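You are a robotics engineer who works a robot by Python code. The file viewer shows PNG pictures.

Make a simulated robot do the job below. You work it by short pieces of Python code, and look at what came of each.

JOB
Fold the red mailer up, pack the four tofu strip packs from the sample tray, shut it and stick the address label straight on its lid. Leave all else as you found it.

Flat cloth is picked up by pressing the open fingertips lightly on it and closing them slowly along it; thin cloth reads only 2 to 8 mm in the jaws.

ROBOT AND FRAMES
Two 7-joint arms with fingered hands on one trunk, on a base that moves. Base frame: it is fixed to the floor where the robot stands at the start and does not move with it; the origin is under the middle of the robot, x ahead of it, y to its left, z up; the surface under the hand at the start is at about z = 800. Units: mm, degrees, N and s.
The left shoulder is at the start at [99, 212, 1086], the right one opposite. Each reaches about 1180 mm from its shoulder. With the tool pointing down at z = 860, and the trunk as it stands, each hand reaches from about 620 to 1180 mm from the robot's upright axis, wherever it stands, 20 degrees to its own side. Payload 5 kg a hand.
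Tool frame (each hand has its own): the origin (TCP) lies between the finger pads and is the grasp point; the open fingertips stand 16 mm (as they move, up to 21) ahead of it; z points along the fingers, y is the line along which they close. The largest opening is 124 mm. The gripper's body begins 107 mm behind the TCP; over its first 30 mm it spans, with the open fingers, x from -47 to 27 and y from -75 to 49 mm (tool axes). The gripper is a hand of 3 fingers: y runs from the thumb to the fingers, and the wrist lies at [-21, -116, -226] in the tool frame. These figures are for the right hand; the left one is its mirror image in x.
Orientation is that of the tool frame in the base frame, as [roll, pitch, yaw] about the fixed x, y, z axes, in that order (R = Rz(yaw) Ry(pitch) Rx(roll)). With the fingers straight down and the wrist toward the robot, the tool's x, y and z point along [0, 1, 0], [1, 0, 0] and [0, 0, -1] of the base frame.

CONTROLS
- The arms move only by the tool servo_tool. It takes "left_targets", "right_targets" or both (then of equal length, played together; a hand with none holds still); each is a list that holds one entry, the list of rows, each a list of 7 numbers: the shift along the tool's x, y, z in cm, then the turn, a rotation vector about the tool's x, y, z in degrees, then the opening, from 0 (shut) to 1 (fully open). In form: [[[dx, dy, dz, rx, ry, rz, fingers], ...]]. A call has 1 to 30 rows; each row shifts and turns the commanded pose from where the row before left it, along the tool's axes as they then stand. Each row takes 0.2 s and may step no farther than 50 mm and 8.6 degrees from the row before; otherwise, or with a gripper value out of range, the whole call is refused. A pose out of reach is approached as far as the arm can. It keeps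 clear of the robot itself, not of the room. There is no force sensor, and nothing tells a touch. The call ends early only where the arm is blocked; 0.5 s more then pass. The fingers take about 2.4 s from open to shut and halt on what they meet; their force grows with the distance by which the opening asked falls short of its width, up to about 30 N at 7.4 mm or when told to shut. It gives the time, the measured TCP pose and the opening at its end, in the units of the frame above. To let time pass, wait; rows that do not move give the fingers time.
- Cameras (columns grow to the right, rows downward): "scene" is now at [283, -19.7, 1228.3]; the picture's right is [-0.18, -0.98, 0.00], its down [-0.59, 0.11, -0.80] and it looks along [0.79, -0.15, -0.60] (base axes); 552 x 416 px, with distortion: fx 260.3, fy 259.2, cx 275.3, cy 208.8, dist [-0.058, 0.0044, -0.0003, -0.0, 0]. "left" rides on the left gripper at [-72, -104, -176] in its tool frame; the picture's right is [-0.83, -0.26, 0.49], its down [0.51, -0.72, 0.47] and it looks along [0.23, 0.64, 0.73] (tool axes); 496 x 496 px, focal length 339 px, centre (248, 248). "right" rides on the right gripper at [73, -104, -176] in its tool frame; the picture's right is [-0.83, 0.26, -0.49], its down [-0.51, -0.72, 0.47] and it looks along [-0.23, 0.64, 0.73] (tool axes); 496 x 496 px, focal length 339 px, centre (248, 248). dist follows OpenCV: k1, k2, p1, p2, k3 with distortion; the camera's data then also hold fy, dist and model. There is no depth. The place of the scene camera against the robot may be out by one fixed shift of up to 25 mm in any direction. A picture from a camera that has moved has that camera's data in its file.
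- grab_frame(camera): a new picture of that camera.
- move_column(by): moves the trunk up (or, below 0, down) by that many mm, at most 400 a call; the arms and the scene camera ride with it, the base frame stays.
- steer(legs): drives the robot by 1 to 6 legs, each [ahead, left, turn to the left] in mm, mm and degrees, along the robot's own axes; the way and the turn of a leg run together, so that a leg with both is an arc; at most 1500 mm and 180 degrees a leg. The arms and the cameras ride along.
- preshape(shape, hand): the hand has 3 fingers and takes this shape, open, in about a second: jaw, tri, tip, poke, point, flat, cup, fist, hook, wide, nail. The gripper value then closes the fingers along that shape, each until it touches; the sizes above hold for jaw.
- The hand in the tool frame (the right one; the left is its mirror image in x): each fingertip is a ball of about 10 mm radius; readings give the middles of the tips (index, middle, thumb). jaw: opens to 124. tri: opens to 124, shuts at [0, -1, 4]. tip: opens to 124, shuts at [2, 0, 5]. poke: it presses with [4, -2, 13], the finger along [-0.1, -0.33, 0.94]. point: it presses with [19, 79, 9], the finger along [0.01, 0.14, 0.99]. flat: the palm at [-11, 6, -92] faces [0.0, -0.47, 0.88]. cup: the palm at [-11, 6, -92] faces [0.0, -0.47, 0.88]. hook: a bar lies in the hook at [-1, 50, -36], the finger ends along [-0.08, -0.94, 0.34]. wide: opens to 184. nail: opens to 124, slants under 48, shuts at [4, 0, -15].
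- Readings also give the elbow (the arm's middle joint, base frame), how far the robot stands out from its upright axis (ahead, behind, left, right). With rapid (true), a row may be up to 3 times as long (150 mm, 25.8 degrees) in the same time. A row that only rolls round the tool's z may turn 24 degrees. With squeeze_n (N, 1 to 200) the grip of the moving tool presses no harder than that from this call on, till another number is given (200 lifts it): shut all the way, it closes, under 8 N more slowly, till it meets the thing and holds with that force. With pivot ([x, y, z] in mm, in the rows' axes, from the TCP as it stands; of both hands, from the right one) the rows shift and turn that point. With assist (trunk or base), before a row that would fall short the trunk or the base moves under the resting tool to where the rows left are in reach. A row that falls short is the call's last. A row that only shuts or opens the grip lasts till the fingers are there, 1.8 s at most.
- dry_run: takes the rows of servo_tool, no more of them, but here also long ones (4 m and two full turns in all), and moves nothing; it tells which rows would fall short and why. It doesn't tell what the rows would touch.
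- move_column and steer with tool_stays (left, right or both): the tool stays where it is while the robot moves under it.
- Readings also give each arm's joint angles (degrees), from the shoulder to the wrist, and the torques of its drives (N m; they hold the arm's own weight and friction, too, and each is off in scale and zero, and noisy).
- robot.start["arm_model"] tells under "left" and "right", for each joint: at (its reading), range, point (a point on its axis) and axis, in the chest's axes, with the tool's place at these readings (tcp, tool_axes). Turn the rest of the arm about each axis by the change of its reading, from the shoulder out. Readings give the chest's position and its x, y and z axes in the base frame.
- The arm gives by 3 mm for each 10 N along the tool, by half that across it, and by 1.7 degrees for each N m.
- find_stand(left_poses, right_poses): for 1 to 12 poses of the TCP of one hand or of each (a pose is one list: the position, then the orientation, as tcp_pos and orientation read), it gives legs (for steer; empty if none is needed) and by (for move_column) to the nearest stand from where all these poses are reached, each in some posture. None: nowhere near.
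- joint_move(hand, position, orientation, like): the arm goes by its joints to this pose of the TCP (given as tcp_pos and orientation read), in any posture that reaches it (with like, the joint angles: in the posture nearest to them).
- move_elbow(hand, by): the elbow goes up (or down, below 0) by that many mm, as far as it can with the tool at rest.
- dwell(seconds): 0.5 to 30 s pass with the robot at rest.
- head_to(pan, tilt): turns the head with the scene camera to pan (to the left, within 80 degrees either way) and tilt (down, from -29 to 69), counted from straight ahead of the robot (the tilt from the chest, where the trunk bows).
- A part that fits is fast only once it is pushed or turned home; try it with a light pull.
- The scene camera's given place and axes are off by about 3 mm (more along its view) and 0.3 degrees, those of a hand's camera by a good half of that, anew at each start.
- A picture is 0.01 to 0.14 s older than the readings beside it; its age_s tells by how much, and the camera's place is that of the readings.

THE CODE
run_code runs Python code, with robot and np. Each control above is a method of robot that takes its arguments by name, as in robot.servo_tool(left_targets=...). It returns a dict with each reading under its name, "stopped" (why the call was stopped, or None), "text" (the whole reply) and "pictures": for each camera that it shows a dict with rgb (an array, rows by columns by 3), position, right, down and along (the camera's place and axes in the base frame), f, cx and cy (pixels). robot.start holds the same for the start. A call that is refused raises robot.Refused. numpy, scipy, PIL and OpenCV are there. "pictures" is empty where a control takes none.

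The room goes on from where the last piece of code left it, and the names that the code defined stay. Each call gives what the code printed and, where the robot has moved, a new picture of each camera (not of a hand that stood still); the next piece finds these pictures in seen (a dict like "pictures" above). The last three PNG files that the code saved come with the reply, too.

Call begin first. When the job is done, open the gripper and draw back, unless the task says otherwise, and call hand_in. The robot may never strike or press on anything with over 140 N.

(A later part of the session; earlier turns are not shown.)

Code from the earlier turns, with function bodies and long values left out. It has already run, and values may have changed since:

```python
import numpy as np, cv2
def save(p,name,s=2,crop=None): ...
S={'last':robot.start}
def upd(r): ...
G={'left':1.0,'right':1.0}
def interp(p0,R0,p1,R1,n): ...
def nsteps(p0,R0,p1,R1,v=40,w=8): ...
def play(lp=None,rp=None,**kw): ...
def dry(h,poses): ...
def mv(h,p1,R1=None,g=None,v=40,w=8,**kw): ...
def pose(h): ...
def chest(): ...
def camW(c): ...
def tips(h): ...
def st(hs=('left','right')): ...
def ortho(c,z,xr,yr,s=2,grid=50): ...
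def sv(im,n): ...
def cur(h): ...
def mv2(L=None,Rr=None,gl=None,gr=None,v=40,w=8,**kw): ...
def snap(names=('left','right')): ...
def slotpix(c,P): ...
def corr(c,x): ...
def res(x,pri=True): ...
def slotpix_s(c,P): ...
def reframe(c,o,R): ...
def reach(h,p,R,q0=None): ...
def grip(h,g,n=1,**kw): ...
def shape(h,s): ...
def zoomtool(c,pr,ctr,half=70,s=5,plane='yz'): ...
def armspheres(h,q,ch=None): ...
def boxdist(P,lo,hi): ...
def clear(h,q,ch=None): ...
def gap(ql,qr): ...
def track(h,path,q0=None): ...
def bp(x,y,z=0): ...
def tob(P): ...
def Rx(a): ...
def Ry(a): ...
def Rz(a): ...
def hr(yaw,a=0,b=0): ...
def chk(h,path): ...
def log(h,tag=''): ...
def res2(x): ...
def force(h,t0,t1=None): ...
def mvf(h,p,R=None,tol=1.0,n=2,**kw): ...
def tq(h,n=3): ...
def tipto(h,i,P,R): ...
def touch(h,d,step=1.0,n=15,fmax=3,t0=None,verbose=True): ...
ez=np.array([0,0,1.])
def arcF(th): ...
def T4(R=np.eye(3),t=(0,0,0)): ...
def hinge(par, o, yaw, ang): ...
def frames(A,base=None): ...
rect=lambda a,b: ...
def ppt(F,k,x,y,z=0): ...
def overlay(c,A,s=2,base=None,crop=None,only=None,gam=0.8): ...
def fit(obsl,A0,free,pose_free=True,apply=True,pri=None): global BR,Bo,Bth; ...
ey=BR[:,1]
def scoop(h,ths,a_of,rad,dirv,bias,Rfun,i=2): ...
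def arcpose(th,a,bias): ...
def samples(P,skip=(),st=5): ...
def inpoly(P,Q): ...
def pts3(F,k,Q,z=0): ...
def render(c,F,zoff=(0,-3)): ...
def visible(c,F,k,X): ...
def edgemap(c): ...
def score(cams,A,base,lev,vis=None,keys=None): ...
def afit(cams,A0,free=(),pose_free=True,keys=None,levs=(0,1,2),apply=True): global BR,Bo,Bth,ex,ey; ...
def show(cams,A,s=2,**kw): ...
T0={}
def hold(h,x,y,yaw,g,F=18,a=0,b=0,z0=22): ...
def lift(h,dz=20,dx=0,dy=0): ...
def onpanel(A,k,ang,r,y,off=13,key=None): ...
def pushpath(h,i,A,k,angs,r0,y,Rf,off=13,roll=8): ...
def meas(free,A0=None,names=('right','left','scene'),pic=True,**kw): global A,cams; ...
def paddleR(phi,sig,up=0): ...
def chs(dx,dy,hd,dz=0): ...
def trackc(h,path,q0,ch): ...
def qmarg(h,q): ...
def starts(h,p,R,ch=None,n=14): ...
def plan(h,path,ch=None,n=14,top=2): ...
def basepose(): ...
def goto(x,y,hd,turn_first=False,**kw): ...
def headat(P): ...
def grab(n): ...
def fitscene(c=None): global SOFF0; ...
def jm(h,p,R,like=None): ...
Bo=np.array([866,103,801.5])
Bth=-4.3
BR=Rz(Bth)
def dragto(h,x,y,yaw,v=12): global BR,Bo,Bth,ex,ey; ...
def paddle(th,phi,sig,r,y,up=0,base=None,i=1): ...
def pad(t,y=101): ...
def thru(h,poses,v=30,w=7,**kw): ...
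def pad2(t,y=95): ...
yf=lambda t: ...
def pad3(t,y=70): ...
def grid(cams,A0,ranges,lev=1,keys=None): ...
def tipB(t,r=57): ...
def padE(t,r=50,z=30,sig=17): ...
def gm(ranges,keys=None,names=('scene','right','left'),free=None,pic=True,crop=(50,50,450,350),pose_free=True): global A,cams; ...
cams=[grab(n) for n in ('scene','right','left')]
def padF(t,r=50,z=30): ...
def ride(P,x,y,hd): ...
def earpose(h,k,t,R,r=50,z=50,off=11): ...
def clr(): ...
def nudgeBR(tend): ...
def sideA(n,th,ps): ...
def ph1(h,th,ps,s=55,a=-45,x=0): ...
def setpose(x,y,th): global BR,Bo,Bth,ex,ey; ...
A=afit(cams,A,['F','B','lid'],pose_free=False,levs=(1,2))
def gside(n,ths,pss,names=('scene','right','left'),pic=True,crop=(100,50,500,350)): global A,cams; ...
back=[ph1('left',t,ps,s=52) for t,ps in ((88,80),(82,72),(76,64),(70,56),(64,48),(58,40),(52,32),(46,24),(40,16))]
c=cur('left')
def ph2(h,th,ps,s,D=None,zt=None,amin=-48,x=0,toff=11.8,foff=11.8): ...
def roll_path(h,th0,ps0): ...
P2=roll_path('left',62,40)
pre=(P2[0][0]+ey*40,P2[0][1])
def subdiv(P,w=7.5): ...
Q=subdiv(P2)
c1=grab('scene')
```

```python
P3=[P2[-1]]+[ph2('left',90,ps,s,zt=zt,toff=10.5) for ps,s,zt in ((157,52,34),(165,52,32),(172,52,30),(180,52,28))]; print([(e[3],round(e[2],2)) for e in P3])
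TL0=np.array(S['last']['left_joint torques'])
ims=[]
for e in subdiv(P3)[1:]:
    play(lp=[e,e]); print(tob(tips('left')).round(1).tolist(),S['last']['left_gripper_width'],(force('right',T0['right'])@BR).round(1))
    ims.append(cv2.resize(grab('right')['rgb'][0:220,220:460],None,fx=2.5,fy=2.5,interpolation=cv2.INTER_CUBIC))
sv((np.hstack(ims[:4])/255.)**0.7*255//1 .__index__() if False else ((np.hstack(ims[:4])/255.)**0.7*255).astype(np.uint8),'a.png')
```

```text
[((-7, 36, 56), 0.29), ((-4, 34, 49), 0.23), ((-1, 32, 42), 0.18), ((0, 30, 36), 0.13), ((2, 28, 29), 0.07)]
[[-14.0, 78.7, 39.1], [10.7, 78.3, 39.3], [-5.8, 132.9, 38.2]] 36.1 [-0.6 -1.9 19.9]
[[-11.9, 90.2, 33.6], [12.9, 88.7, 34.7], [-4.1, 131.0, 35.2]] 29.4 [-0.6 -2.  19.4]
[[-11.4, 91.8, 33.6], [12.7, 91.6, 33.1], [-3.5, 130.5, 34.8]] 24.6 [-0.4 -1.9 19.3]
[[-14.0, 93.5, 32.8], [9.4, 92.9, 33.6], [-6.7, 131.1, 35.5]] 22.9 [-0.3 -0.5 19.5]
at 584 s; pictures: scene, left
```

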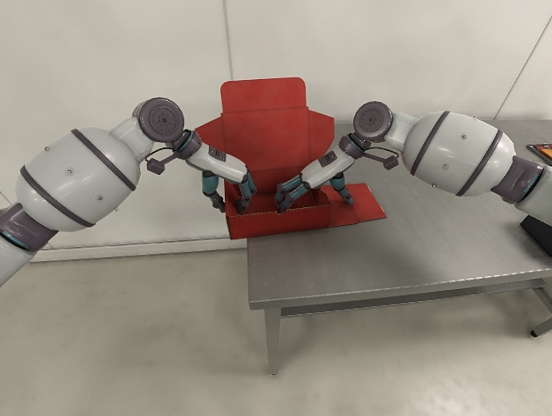

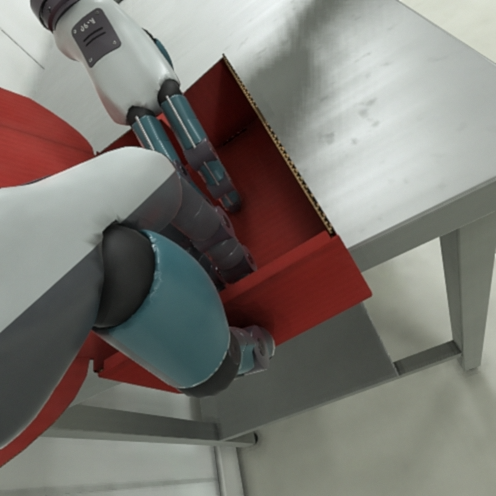

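```python
def bright(c,crop,s,gam=0.6):
    im=c['rgb'][crop[1]:crop[3],crop[0]:crop[2]]
    im=cv2.resize(im,None,fx=s,fy=s,interpolation=cv2.INTER_CUBIC); return (np.clip(im/255.,0,1)**gam*255).astype(np.uint8)
c=grab('right'); sv(bright(c,(220,0,460,220),5),'b.png')
sv(overlay(c,sideA('L',90,170),5,crop=(220,0,460,220),only=('iL','floor','L'),gam=0.6),'c.png'); log('left')
```

```text
cmd [ -3.5 115.7  31.8] got [ -5.3 113.4  37. ] dR [-0.8 -0.3  0.1] tipz [32.8 33.6 35.5] [ 19.9   3.9  20.5   3.  -17.7   1.8] [30.98, 10.69, 10.11, 2.34, 0.09, -1.09, 0.24]
at 584 s; pictures: b.png, c.png
```

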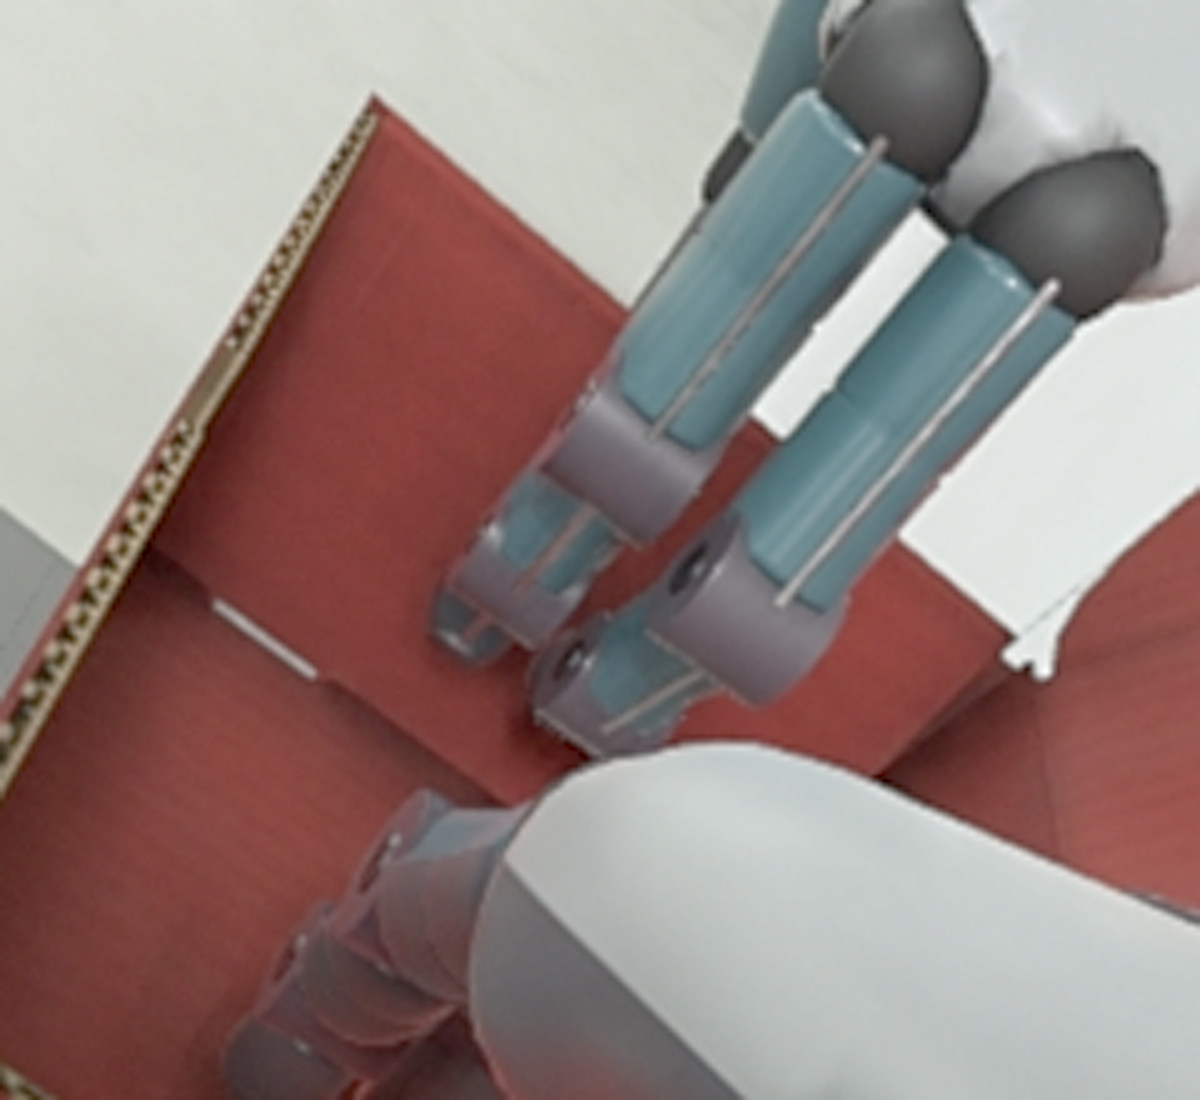

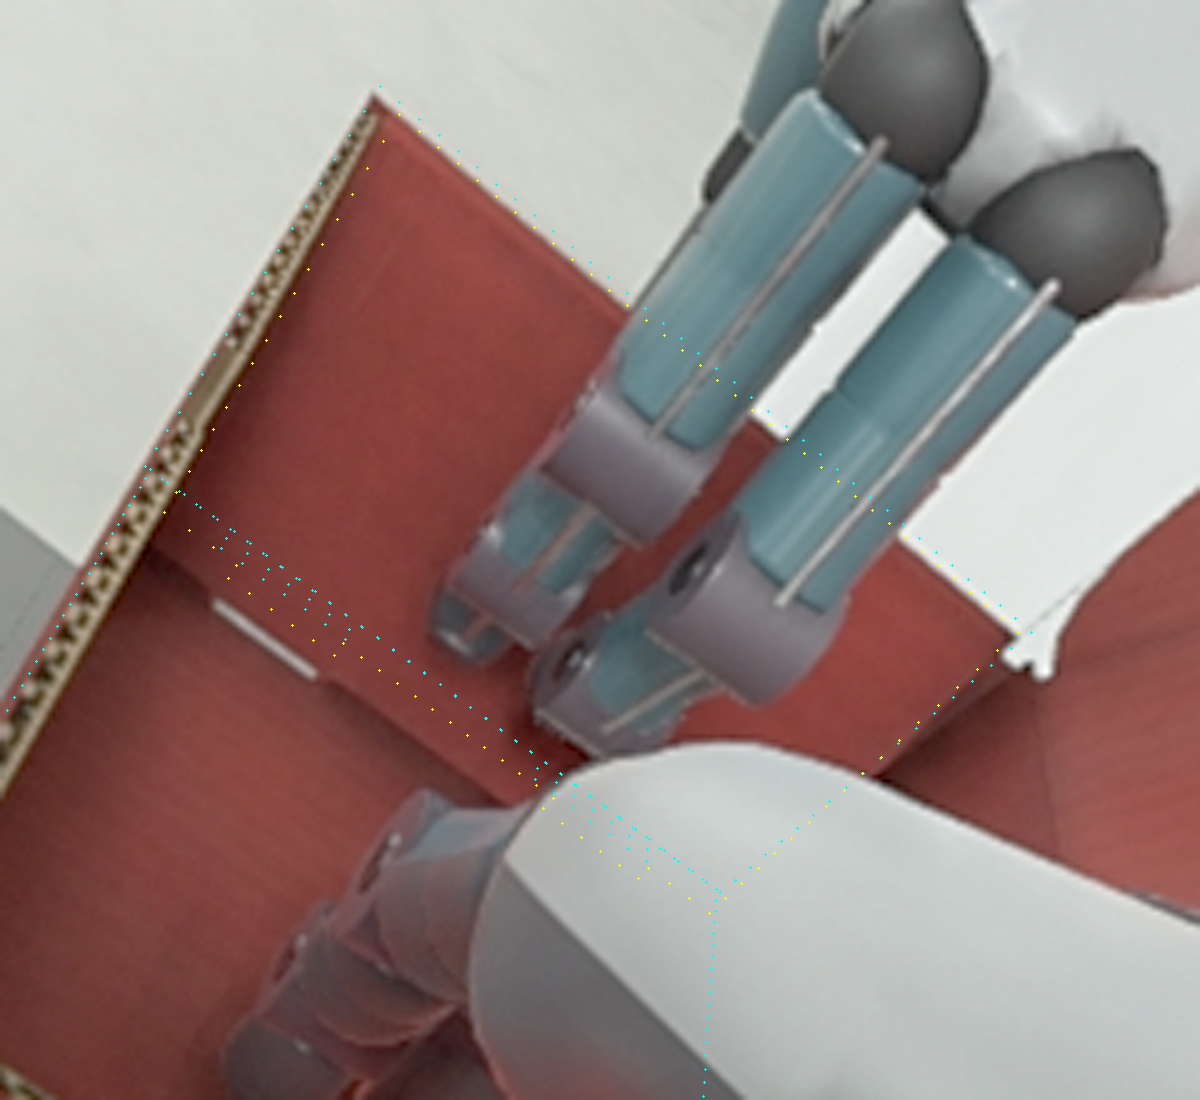

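```python
def rot_about(h,P,R1,shift=(0,0,0)):
    p,R=cur(h); D=R1@R.T; return P+D@(p-P)+np.array(shift),R1
c=cur('left'); mv('left',c[0]+ez*4.5); log('left')
ims=[]
for a in (-2,-6,-10):
    p,R=rot_about('left',tips('left')[2],hr(-90,a),ey*1.2); play(lp=[(p,R,0.03)]*2); log('left'); print(tob(tips('left')).round(1).tolist(),S['last']['left_gripper_width'])
    ims.append(bright(grab('right'),(220,0,460,220),2.5))
    if S['last']['left_gripper_width']<13: break
sv(np.hstack(ims),'b.png')
```

```text
cmd [ -3.5 115.7  36.3] got [ -5.  113.8  38.8] dR [-0.7 -0.3  0.1] tipz [35.  35.9 36.9] [ 19.7   3.5  20.5   2.5 -17.7   2.2] [35.75, 10.2, 12.34, 4.49, 0.37, 0.05, 0.14]
 cmd [ -3.5 116.8  37.4] got [ -5.3 118.9  37.8] dR [-0.2 -0.1  0.3] tipz [34.4 35.3 37.1] [ 19.    4.1  18.7   3.2 -13.9   0.2] [38.26, 8.74, 15.94, 3.56, 0.91, 0.67, 0.4]
[[-12.7, 99.8, 34.4], [10.4, 100.0, 35.3], [-5.6, 132.8, 37.1]] 21.6
 cmd [ -3.5 118.1  38.5] got [ -5.3 119.9  38.9] dR [-0.1 -0.2  0.3] tipz [36.7 36.6 36.9] [ 12.9   3.6  13.    3.7 -11.5   0.8] [39.52, 6.33, 16.92, 7.0, 2.08, 1.68, 0.18]
[[-14.5, 106.7, 36.7], [9.6, 106.5, 36.6], [-6.0, 131.2, 36.9]] 12.2
at 587 s; pictures: scene, left, b.png
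```

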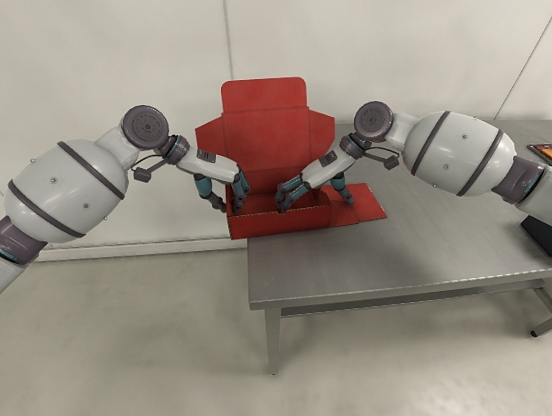

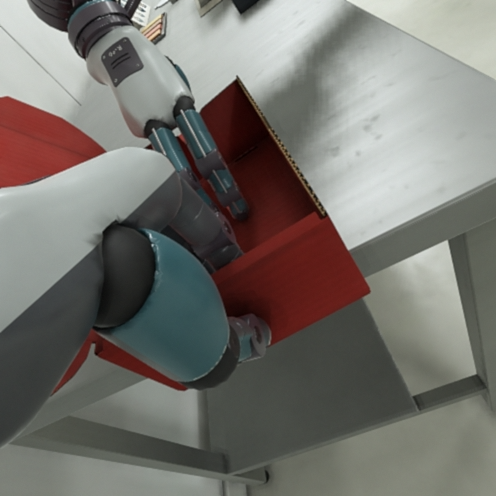

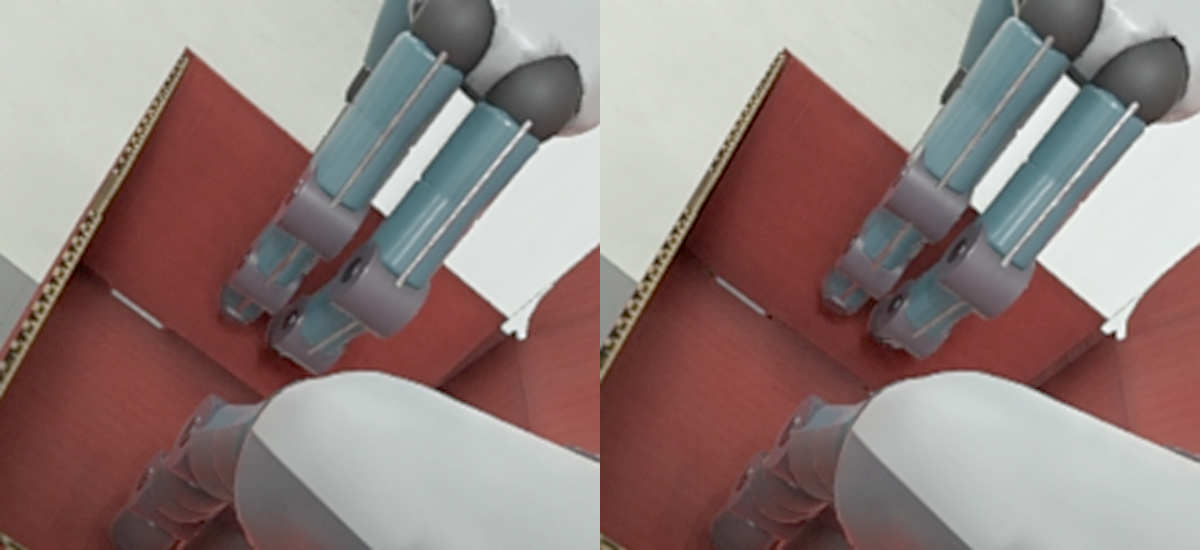

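```python
ims=[]
for a in (-2,2):
    p,R=rot_about('left',tips('left')[2],hr(-90,a)); play(lp=[(p,R,0.0)]*2); log('left'); print(S['last']['left_gripper_width'])
ims.append(bright(grab('right'),(220,0,460,220),2.5))
grip('left',0.18); ims.append(bright(grab('right'),(220,0,460,220),2.5))
grip('left',0.5); ims.append(bright(grab('right'),(220,0,460,220),2.5))
sv(np.hstack(ims),'b.png')
```

```text
cmd [ -3.5 118.   37.6] got [ -5.6 119.3  38.9] dR [-0.3 -0.3  0.4] tipz [34.9 36.  36.8] [ 12.2   4.5  13.    3.3 -11.    1.7] [39.56, 6.39, 16.07, 4.57, 1.7, 1.5, 0.23]
12.0
 cmd [ -3.5 118.   36.7] got [ -4.3 118.2  39. ] dR [-0.5 -0.2  0.4] tipz [34.2 36.3 38.1] [ 12.2   4.5  11.9   2.3 -12.6   1.2] [39.59, 5.46, 16.26, 5.59, 1.59, 1.26, 0.28]
11.5
at 592 s; pictures: scene, left, b.png
```

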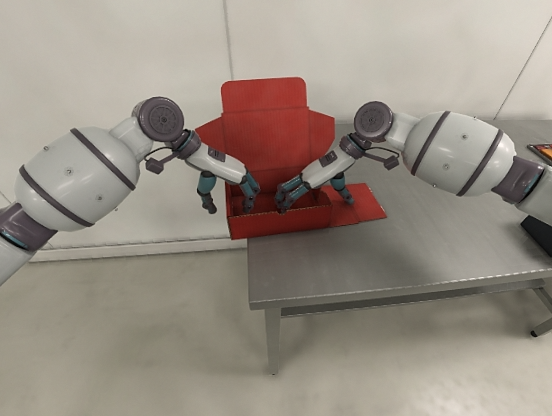

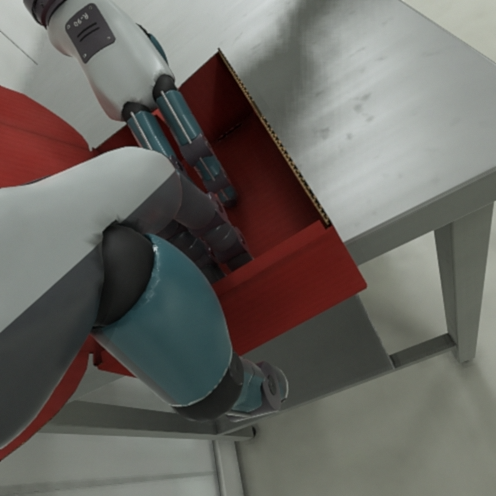

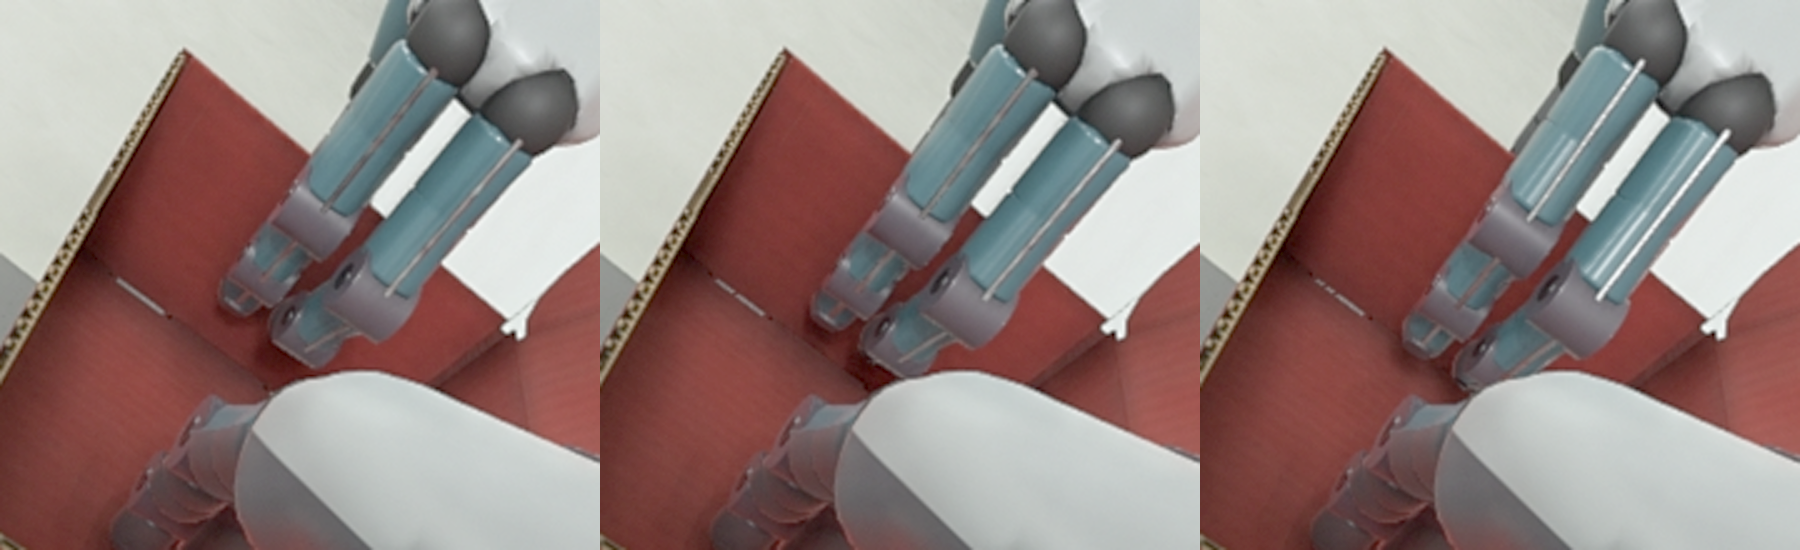

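```python
A=sideA('L',90,180)
mvf('left',bp(-3.5,118,46),hr(-90,0)); grip('left',0.0); upd(robot.dwell(seconds=0.5)); log('left'); print(S['last']['left_gripper_width'])
lift('right',110); mv('right',bp(-10,-290,170),hr(90)); shape('right','nail'); grip('right',0.55); upd(robot.dwell(seconds=0.5))
TH=np.array(S['last']['right_fingertips'][2]); print(TH)
cams=[grab(n) for n in ('scene','right','left')]; A=afit(cams,A,[],levs=(1,2)); A=afit(cams,A,['F','B','lid'],pose_free=False,levs=(1,2))
sv(np.hstack([overlay(c,A,1.8) for c in cams[1:]]),'a.png')
P1=[ph1('right',t,0.28*max(t,0),s=np.interp(t,[0,90],[58,52])) for t in range(10,91,5)]+[ph1('right',90,ps,s=52) for ps in range(32,89,8)]
R45=hr(90,-45); w0=(bp(0,-312,14)-R45@TH,R45); w1=(bp(0,-262,14)-R45@TH,R45)
chk('right',[(w0[0]+ez*60,R45),w0,w1]+P1[::4]); print(dry('right',[(w0[0]+ez*60,R45),w0,w1]+P1[::4]).split('\n')[0])
```

```text
cmd [ -3.5 118.   46. ] got [ -2.6 117.3  45.3] dR [ 0.3 -0.1  0. ] tipz [39.7 40.4 42.9] [ 11.5   5.6  10.9   4.8 -13.9   2.5] [41.04, 7.54, 18.27, 4.94, 0.97, 1.15, 0.42]
4.3
[  0.3 -32.1   1.8]
shift [2.9 1.6 1.1] {} score 2050
Bo [862.6 289.  801.5] 5.2
shift [0. 0. 0.] {'F': 91.3, 'B': 85.7, 'lid': -22.9} score 2044
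Bo [862.6 289.  801.5] 5.2
right err 0.0 {'table': 31, 'disp': 14, 'card': 251} gap 145 [84, 50, -53, 90, 144, -61, -79]
every row is in reach
at 603 s; pictures: scene, right, left, a.png
```

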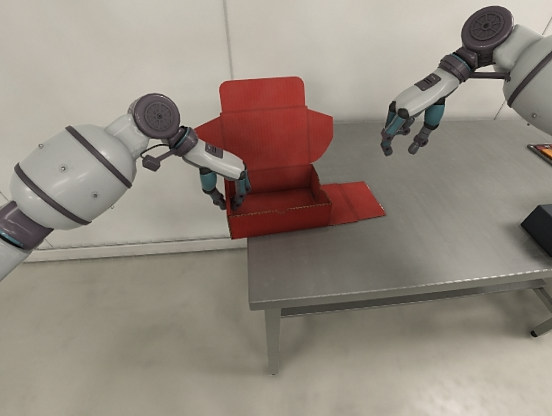

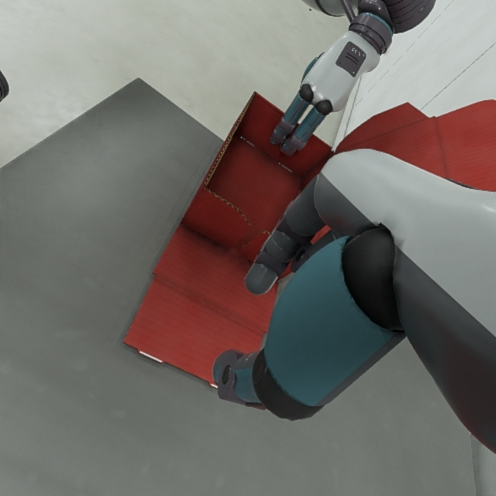

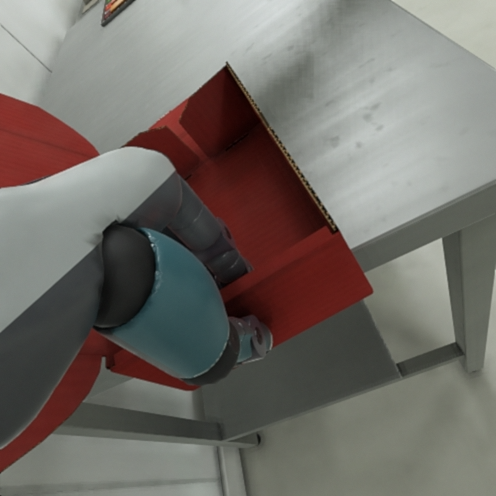

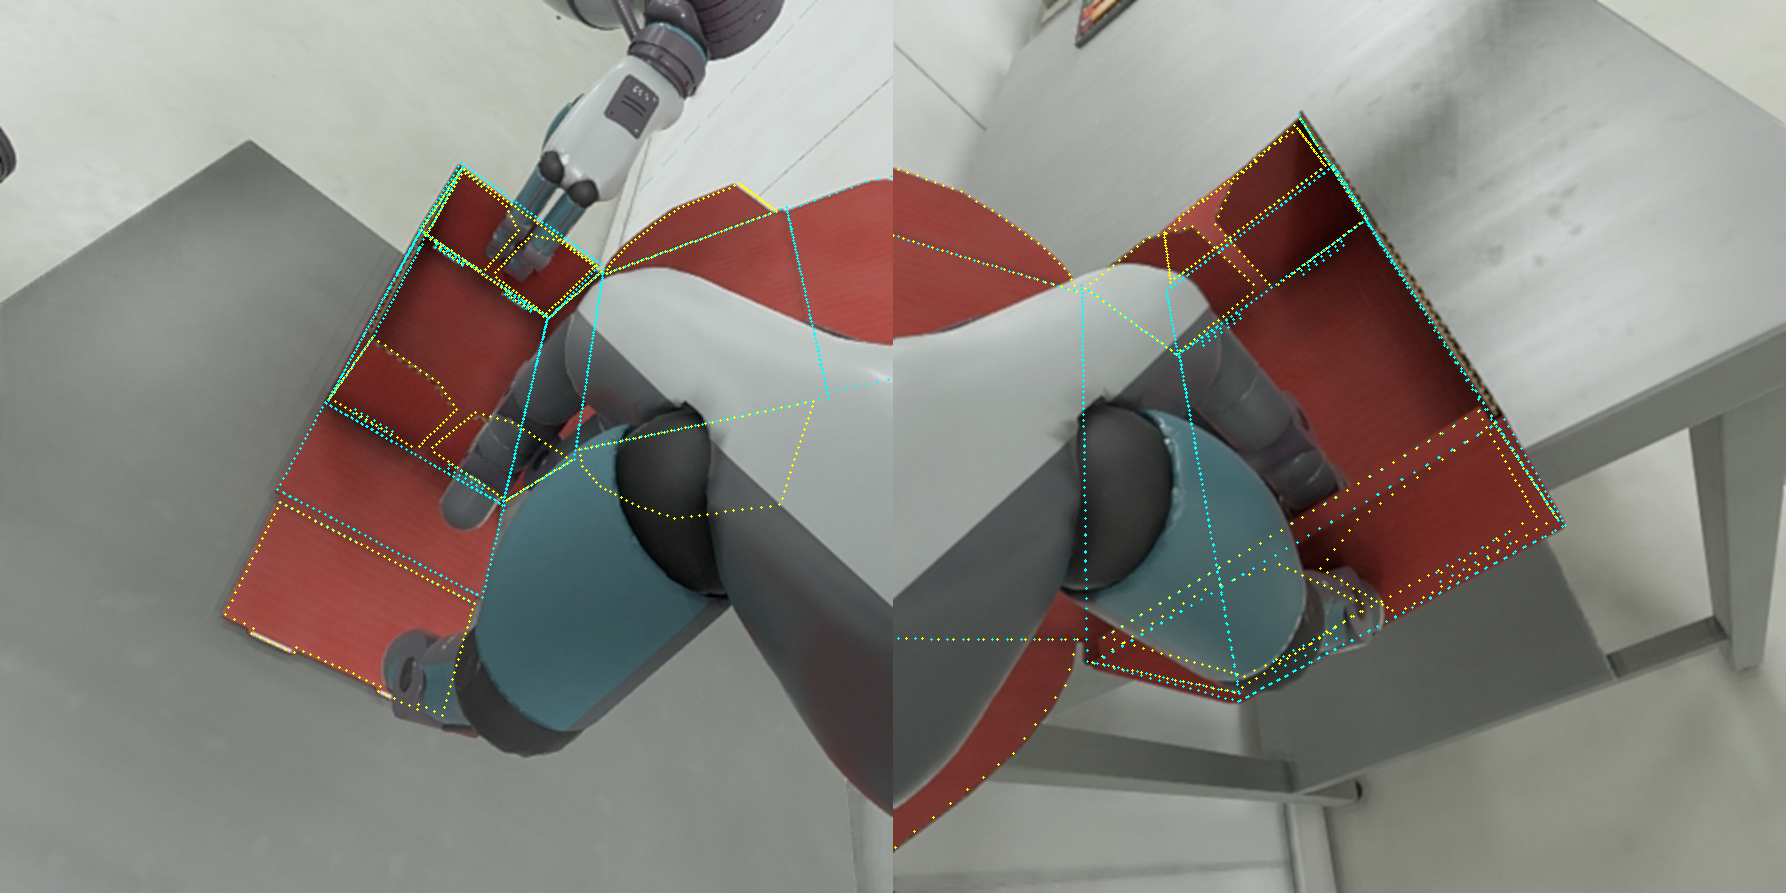

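```python
import inspect
st()
print(A); print(Bo,Bth); print(TH, G)
cams=[grab(n) for n in ('scene','left','right')]
sv(overlay(cams[0],A,2),'a.png'); sv(np.hstack([overlay(c,A,1.6) for c in cams[1:]]),'b.png')
print(clr())
```

```text
left [849.9 404.3 847.4] [-179.6    0.2    4.1] w 3.8 jaw q [90, 36, -56, 98, 88, -77, -38] el [545. 812. 965.] tips [[844.3, 392.1, 843.0], [865.2, 394.7, 842.3], [849.2, 418.2, 845.0]]
right [869.1  -4.4 968.5] [-180.    -0.2 -175.9] w 70.2 nail q [103, 62, -59, 90, 114, -88, -63] el [ 502. -282. 1095.] tips [[864.6, 26.3, 966.9], [882.4, -7.8, 1033.8], [871.1, -36.4, 966.7]]
t 603.3 stopped None
{'F': 91.3, 'B': 85.7, 'lid': -22.9, 'wL': 0.0, 'wR': 0.0, 'tuck': 0.0, 'eBL': 92.0, 'eFL': 87.9, 'eFR': 91.0, 'eBR': 91.0, 'L': 90.0, 'sL': 90.0, 'iL': 90.0}
[862.55 288.95 801.5 ] 5.18
[  0.3 -32.1   1.8] {'left': 0.0, 'right': 0.55}
{'left': {'table': 125, 'disp': 690, 'card': 939}, 'right': {'table': 216, 'disp': 164, 'card': 323}}
None
at 603 s; pictures: a.png, b.png
```

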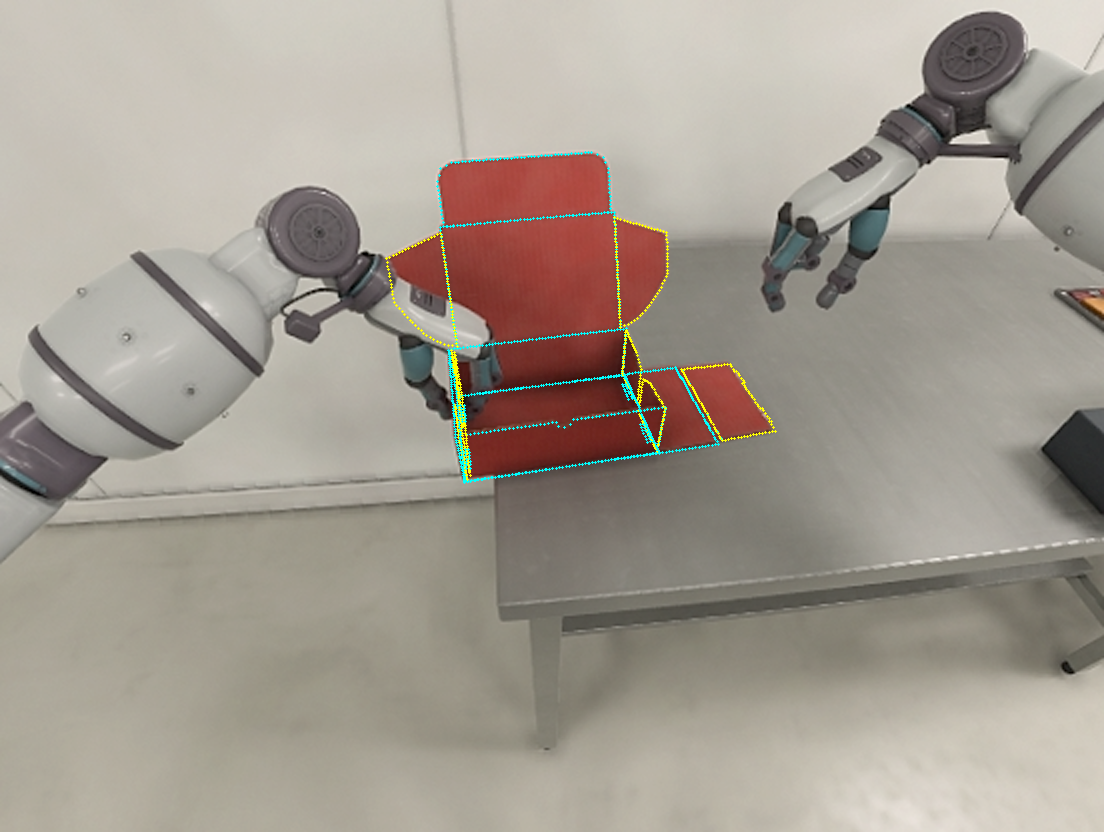

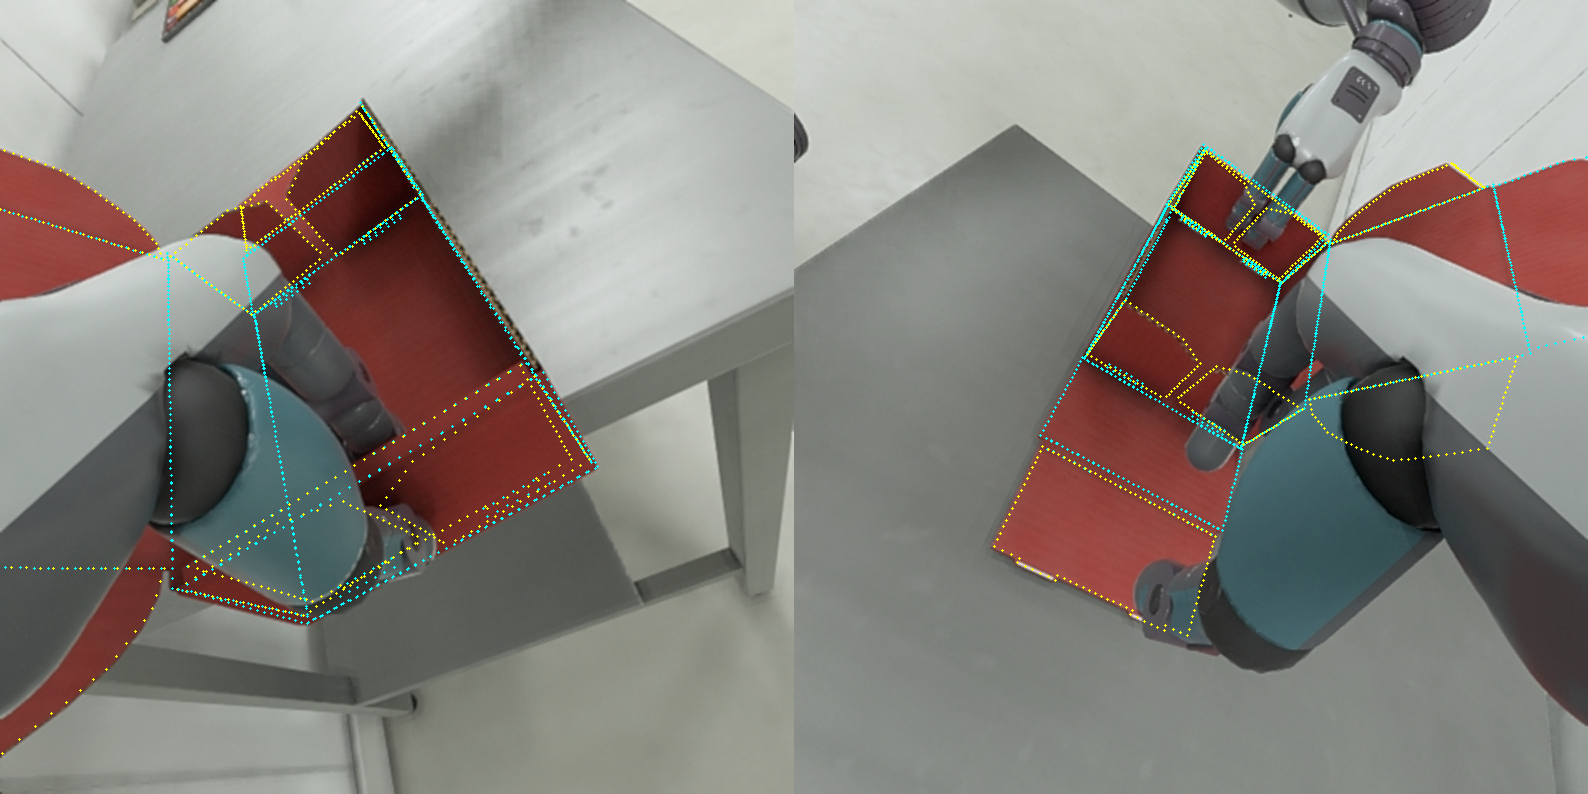

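```python
print(S['last']['right_fingertips'])
shape('right','nail'); print(S['last']['right_fingertips'],S['last']['right_gripper_width'])
grip('right',0.55,3); upd(robot.dwell(seconds=1.0)); print(S['last']['right_fingertips'],S['last']['right_gripper_width'])
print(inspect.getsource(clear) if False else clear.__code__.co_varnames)
```

```text
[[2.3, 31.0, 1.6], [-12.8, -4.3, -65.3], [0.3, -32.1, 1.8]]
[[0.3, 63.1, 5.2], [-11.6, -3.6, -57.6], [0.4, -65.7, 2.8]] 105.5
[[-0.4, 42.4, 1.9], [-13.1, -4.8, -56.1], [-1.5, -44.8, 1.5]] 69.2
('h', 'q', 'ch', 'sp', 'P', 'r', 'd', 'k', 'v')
at 607 s; pictures: scene
```

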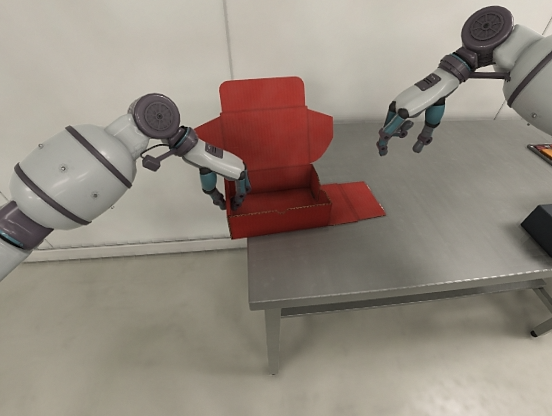

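```python
TH=np.array(S['last']['right_fingertips'][2]); print(TH)
R45=hr(90,-45)
print('old P1', [ (tob(p+R@TH).round(0).tolist()) for p,R in P1][:3], len(P1))
P1=[ph1('right',t,0) for t in (18,26,34,42,50,58,66,74,82,90)]+[ph1('right',90,ps) for ps in (10,20,30,40,50,60,70,80,88)]
print([tob(p+R@TH).round(0).tolist() for p,R in P1])
w0=(bp(0,-312,32)-R45@TH,R45); w1=P1[0]
up=(bp(0,-312,110)-R45@TH,R45)
chk('right',[up]); chk('right',[up,w0]); chk('right',[up,w0,w1]); qs=chk('right',[up,w0]+P1)
print(dry('right',[up,w0]+P1)[-600:])
```

```text
[ -1.5 -44.8   1.5]
old P1 [[2.0, -273.0, 7.0], [2.0, -271.0, 21.0], [2.0, -267.0, 35.0]] 25
[[0.0, -258.0, 32.0], [0.0, -253.0, 51.0], [0.0, -244.0, 69.0], [-0.0, -233.0, 86.0], [0.0, -220.0, 100.0], [0.0, -205.0, 113.0], [0.0, -189.0, 124.0], [-0.0, -171.0, 132.0], [0.0, -152.0, 138.0], [-0.0, -132.0, 141.0], [0.0, -122.0, 142.0], [0.0, -112.0, 142.0], [0.0, -102.0, 140.0], [-0.0, -92.0, 136.0], [0.0, -83.0, 130.0], [0.0, -75.0, 123.0], [-0.0, -69.0, 115.0], [-0.0, -64.0, 106.0], [-0.0, -61.0, 98.0]]
right err 0.0 {'table': 136, 'disp': 64, 'card': 254} gap 378 [85, 59, -48, 72, 152, -86, -87]
right err 0.0 {'table': 58, 'disp': 26, 'card': 254} gap 367 [81, 56, -49, 68, 151, -87, -94]
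right err 0.0 {'table': 58, 'disp': 26, 'card': 254} gap 314 [80, 56, -50, 74, 150, -80, -92]
right err 0.1 {'table': 58, 'disp': 26, 'card': 254} gap 138 [85, 49, -54, 91, 144, -60, -78]
every row is in reach
right fingertips at the last pose, as now bent (base frame): [[980.0, 381.0, 965.0], [982.0, 305.0, 972.0], [972.0, 319.0, 903.0]]
at 607 s; pictures: scene
```

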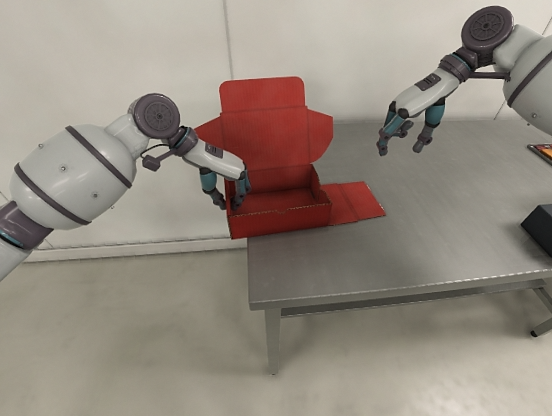

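```python
for a in (-45,-38,-30):
    Ra=hr(90,a); print(a,end=' '); chk('right',[(bp(0,-312,110)-Ra@TH,Ra),(bp(0,-312,32)-Ra@TH,Ra)])
Ra=hr(90,-38)
mv('right',bp(0,-312,120)-Ra@TH,Ra); st(('right',)); clr()
upd(robot.move_elbow(hand='right',by=60)); st(('right',)); clr()
chk('right',[(bp(0,-312,32)-Ra@TH,Ra)])
```

```text
-45 right err 0.0 {'table': 58, 'disp': 26, 'card': 254} gap 367 [81, 56, -49, 68, 151, -87, -94]
-38 right err 0.1 {'table': 64, 'disp': 42, 'card': 262} gap 352 [83, 58, -51, 71, 145, -84, -91]
-30 right err 0.0 {'table': 69, 'disp': 63, 'card': 272} gap 334 [85, 59, -53, 75, 138, -81, -88]
right [884.4  11.3 949.5] [ 142.1    0.  -175.3] w 69.2 nail q [87, 60, -48, 76, 145, -84, -83] el [ 487. -274. 1030.] tips [[882.0, 45.8, 974.0], [900.6, -25.8, 990.8], [888.8, -22.9, 920.8]]
t 608.8 stopped None
{'left': {'table': 126, 'disp': 689, 'card': 938}, 'right': {'table': 151, 'disp': 87, 'card': 261}}
right [887.4  11.2 950.4] [ 142.1    0.  -175.3] w 69.2 nail q [102, 64, -72, 76, 157, -80, -91] el [ 490. -288. 1085.] tips [[885.0, 45.7, 974.9], [903.6, -25.8, 991.7], [891.8, -23.0, 921.7]]
t 610.0 stopped None
{'left': {'table': 125, 'disp': 689, 'card': 938}, 'right': {'table': 152, 'disp': 112, 'card': 257}}
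right err 0.0 {'table': 64, 'disp': 57, 'card': 256} gap 351 [96, 61, -74, 71, 157, -80, -98]
at 610 s; pictures: scene, right
```

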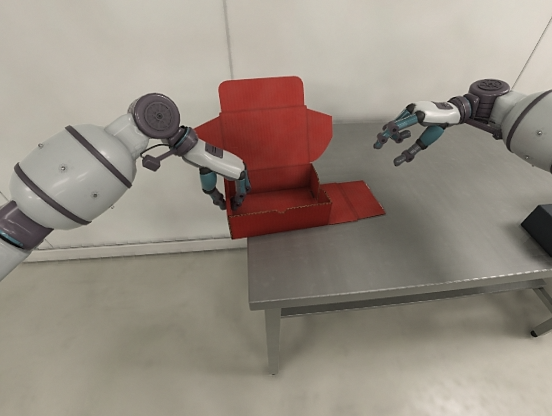

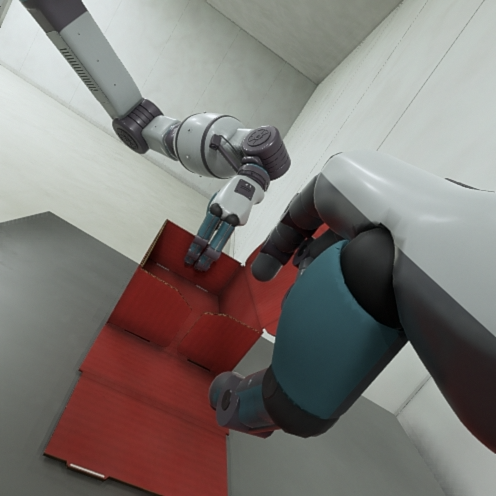

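```python
mvf('right',bp(0,-315,30)-Ra@TH,Ra); clr(); print(tob(tips('right')).round(0))
LH0=cur('left'); print(tob(LH0[0]))
# table's left edge in W: along x at y=367
Pe=np.array([850,367,800.])
def rolled(ang):
    D=Rx(-ang)   # right side (-y) goes up
    return Pe+D@(LH0[0]-Pe), D@LH0[1]
print(Rx(-10)@np.array([0,-1,0]))
T0['left']=np.array(S['last']['left_joint torques'])
thru('left',[rolled(a) for a in (2,4,6,8,10)])
print(force('left',T0['left']).round(1)); st()
```

```text
{'left': {'table': 125, 'disp': 690, 'card': 939}, 'right': {'table': 62, 'disp': 46, 'card': 261}}
[[  -0. -245.   85.]
 [  13. -318.  101.]
 [   1. -314.   31.]]
[ -4.36218463 116.66808635  46.        ]
[ 0.         -0.98480775  0.17364818]
[-0.9  1.6  2.4]
left [850.  412.  841.3] [170.3   0.6   4.2] w 3.7 jaw q [85, 38, -50, 97, 95, -72, -45] el [519. 824. 939.] tips [[843.9, 399.9, 838.4], [864.8, 401.9, 838.1], [847.9, 424.3, 836.6]]
right [885.3  10.7 861.6] [ 1.419e+02 -1.000e-01 -1.747e+02] w 69.2 nail q [86, 59, -57, 71, 148, -83, -93] el [ 492. -267. 1016.] tips [[882.6, 45.1, 886.3], [902.0, -26.3, 902.8], [889.9, -23.4, 832.8]]
t 613.6 stopped None
at 614 s; pictures: scene, right, left
```

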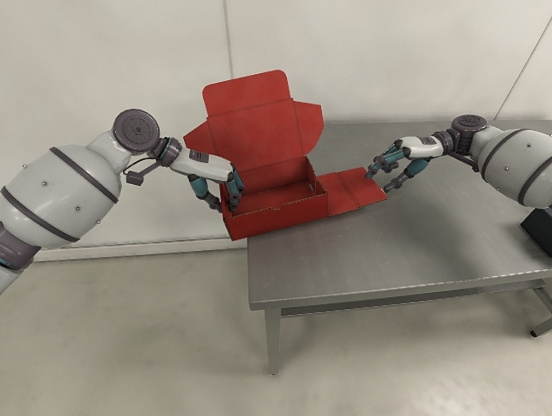

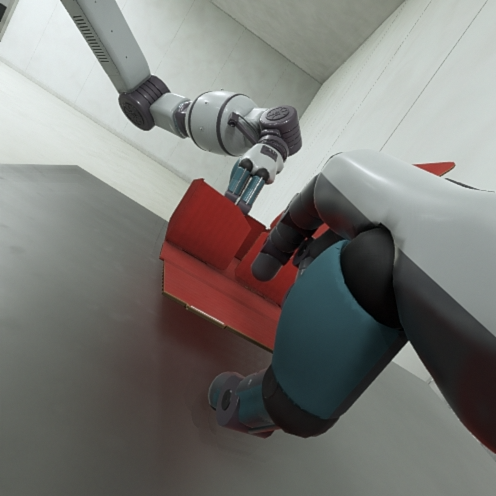

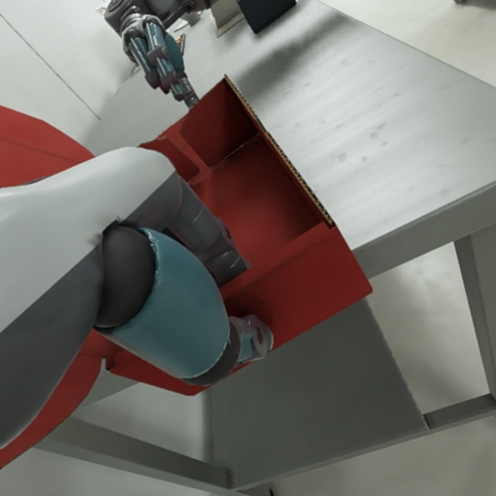

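```python
R42=hr(90,-42)
T0['right']=np.array(S['last']['right_joint torques'])
thru('right',[(bp(0,-285,28)-R42@TH,R42),(bp(0,-260,30)-R45@TH,R45)],v=15)
print(tob(tips('right')).round(0), force('right',T0['right']).round(1)); clr()
```

```text
[[  -0. -198.   92.]
 [  12. -272.  100.]
 [   1. -260.   31.]] [ 0.  -4.2 -0.2]
{'left': {'table': 124, 'disp': 713, 'card': 963}, 'right': {'table': 58, 'disp': 48, 'card': 290}}
at 615 s; pictures: scene, right
```

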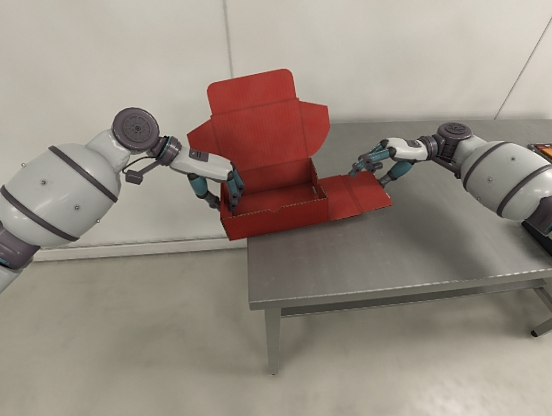

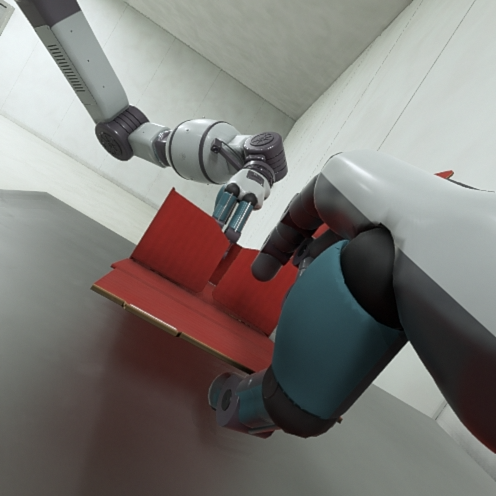

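```python
thru('left',[rolled(a) for a in (8,6,4,2,0)])
print(force('left',T0['left']).round(1))
thru('right',P1[:4],v=15); print(tob(tips('right')).round(0), force('right',T0['right']).round(1)); clr()
gside('R',range(20,60,4),range(0,30,6))
```

```text
[-0.8  1.1  2.6]
[[  -3. -171.  148.]
 [  10. -245.  156.]
 [   2. -231.   94.]] [ 0.3 -5.7 -0.9]
{'left': {'table': 127, 'disp': 690, 'card': 939}, 'right': {'table': 113, 'disp': 70, 'card': 304}}
[(137, 40, 6), (135, 40, 18), (133, 44, 0), (133, 40, 0)]
at 619 s; pictures: scene, right, left, a.png, b.png
```

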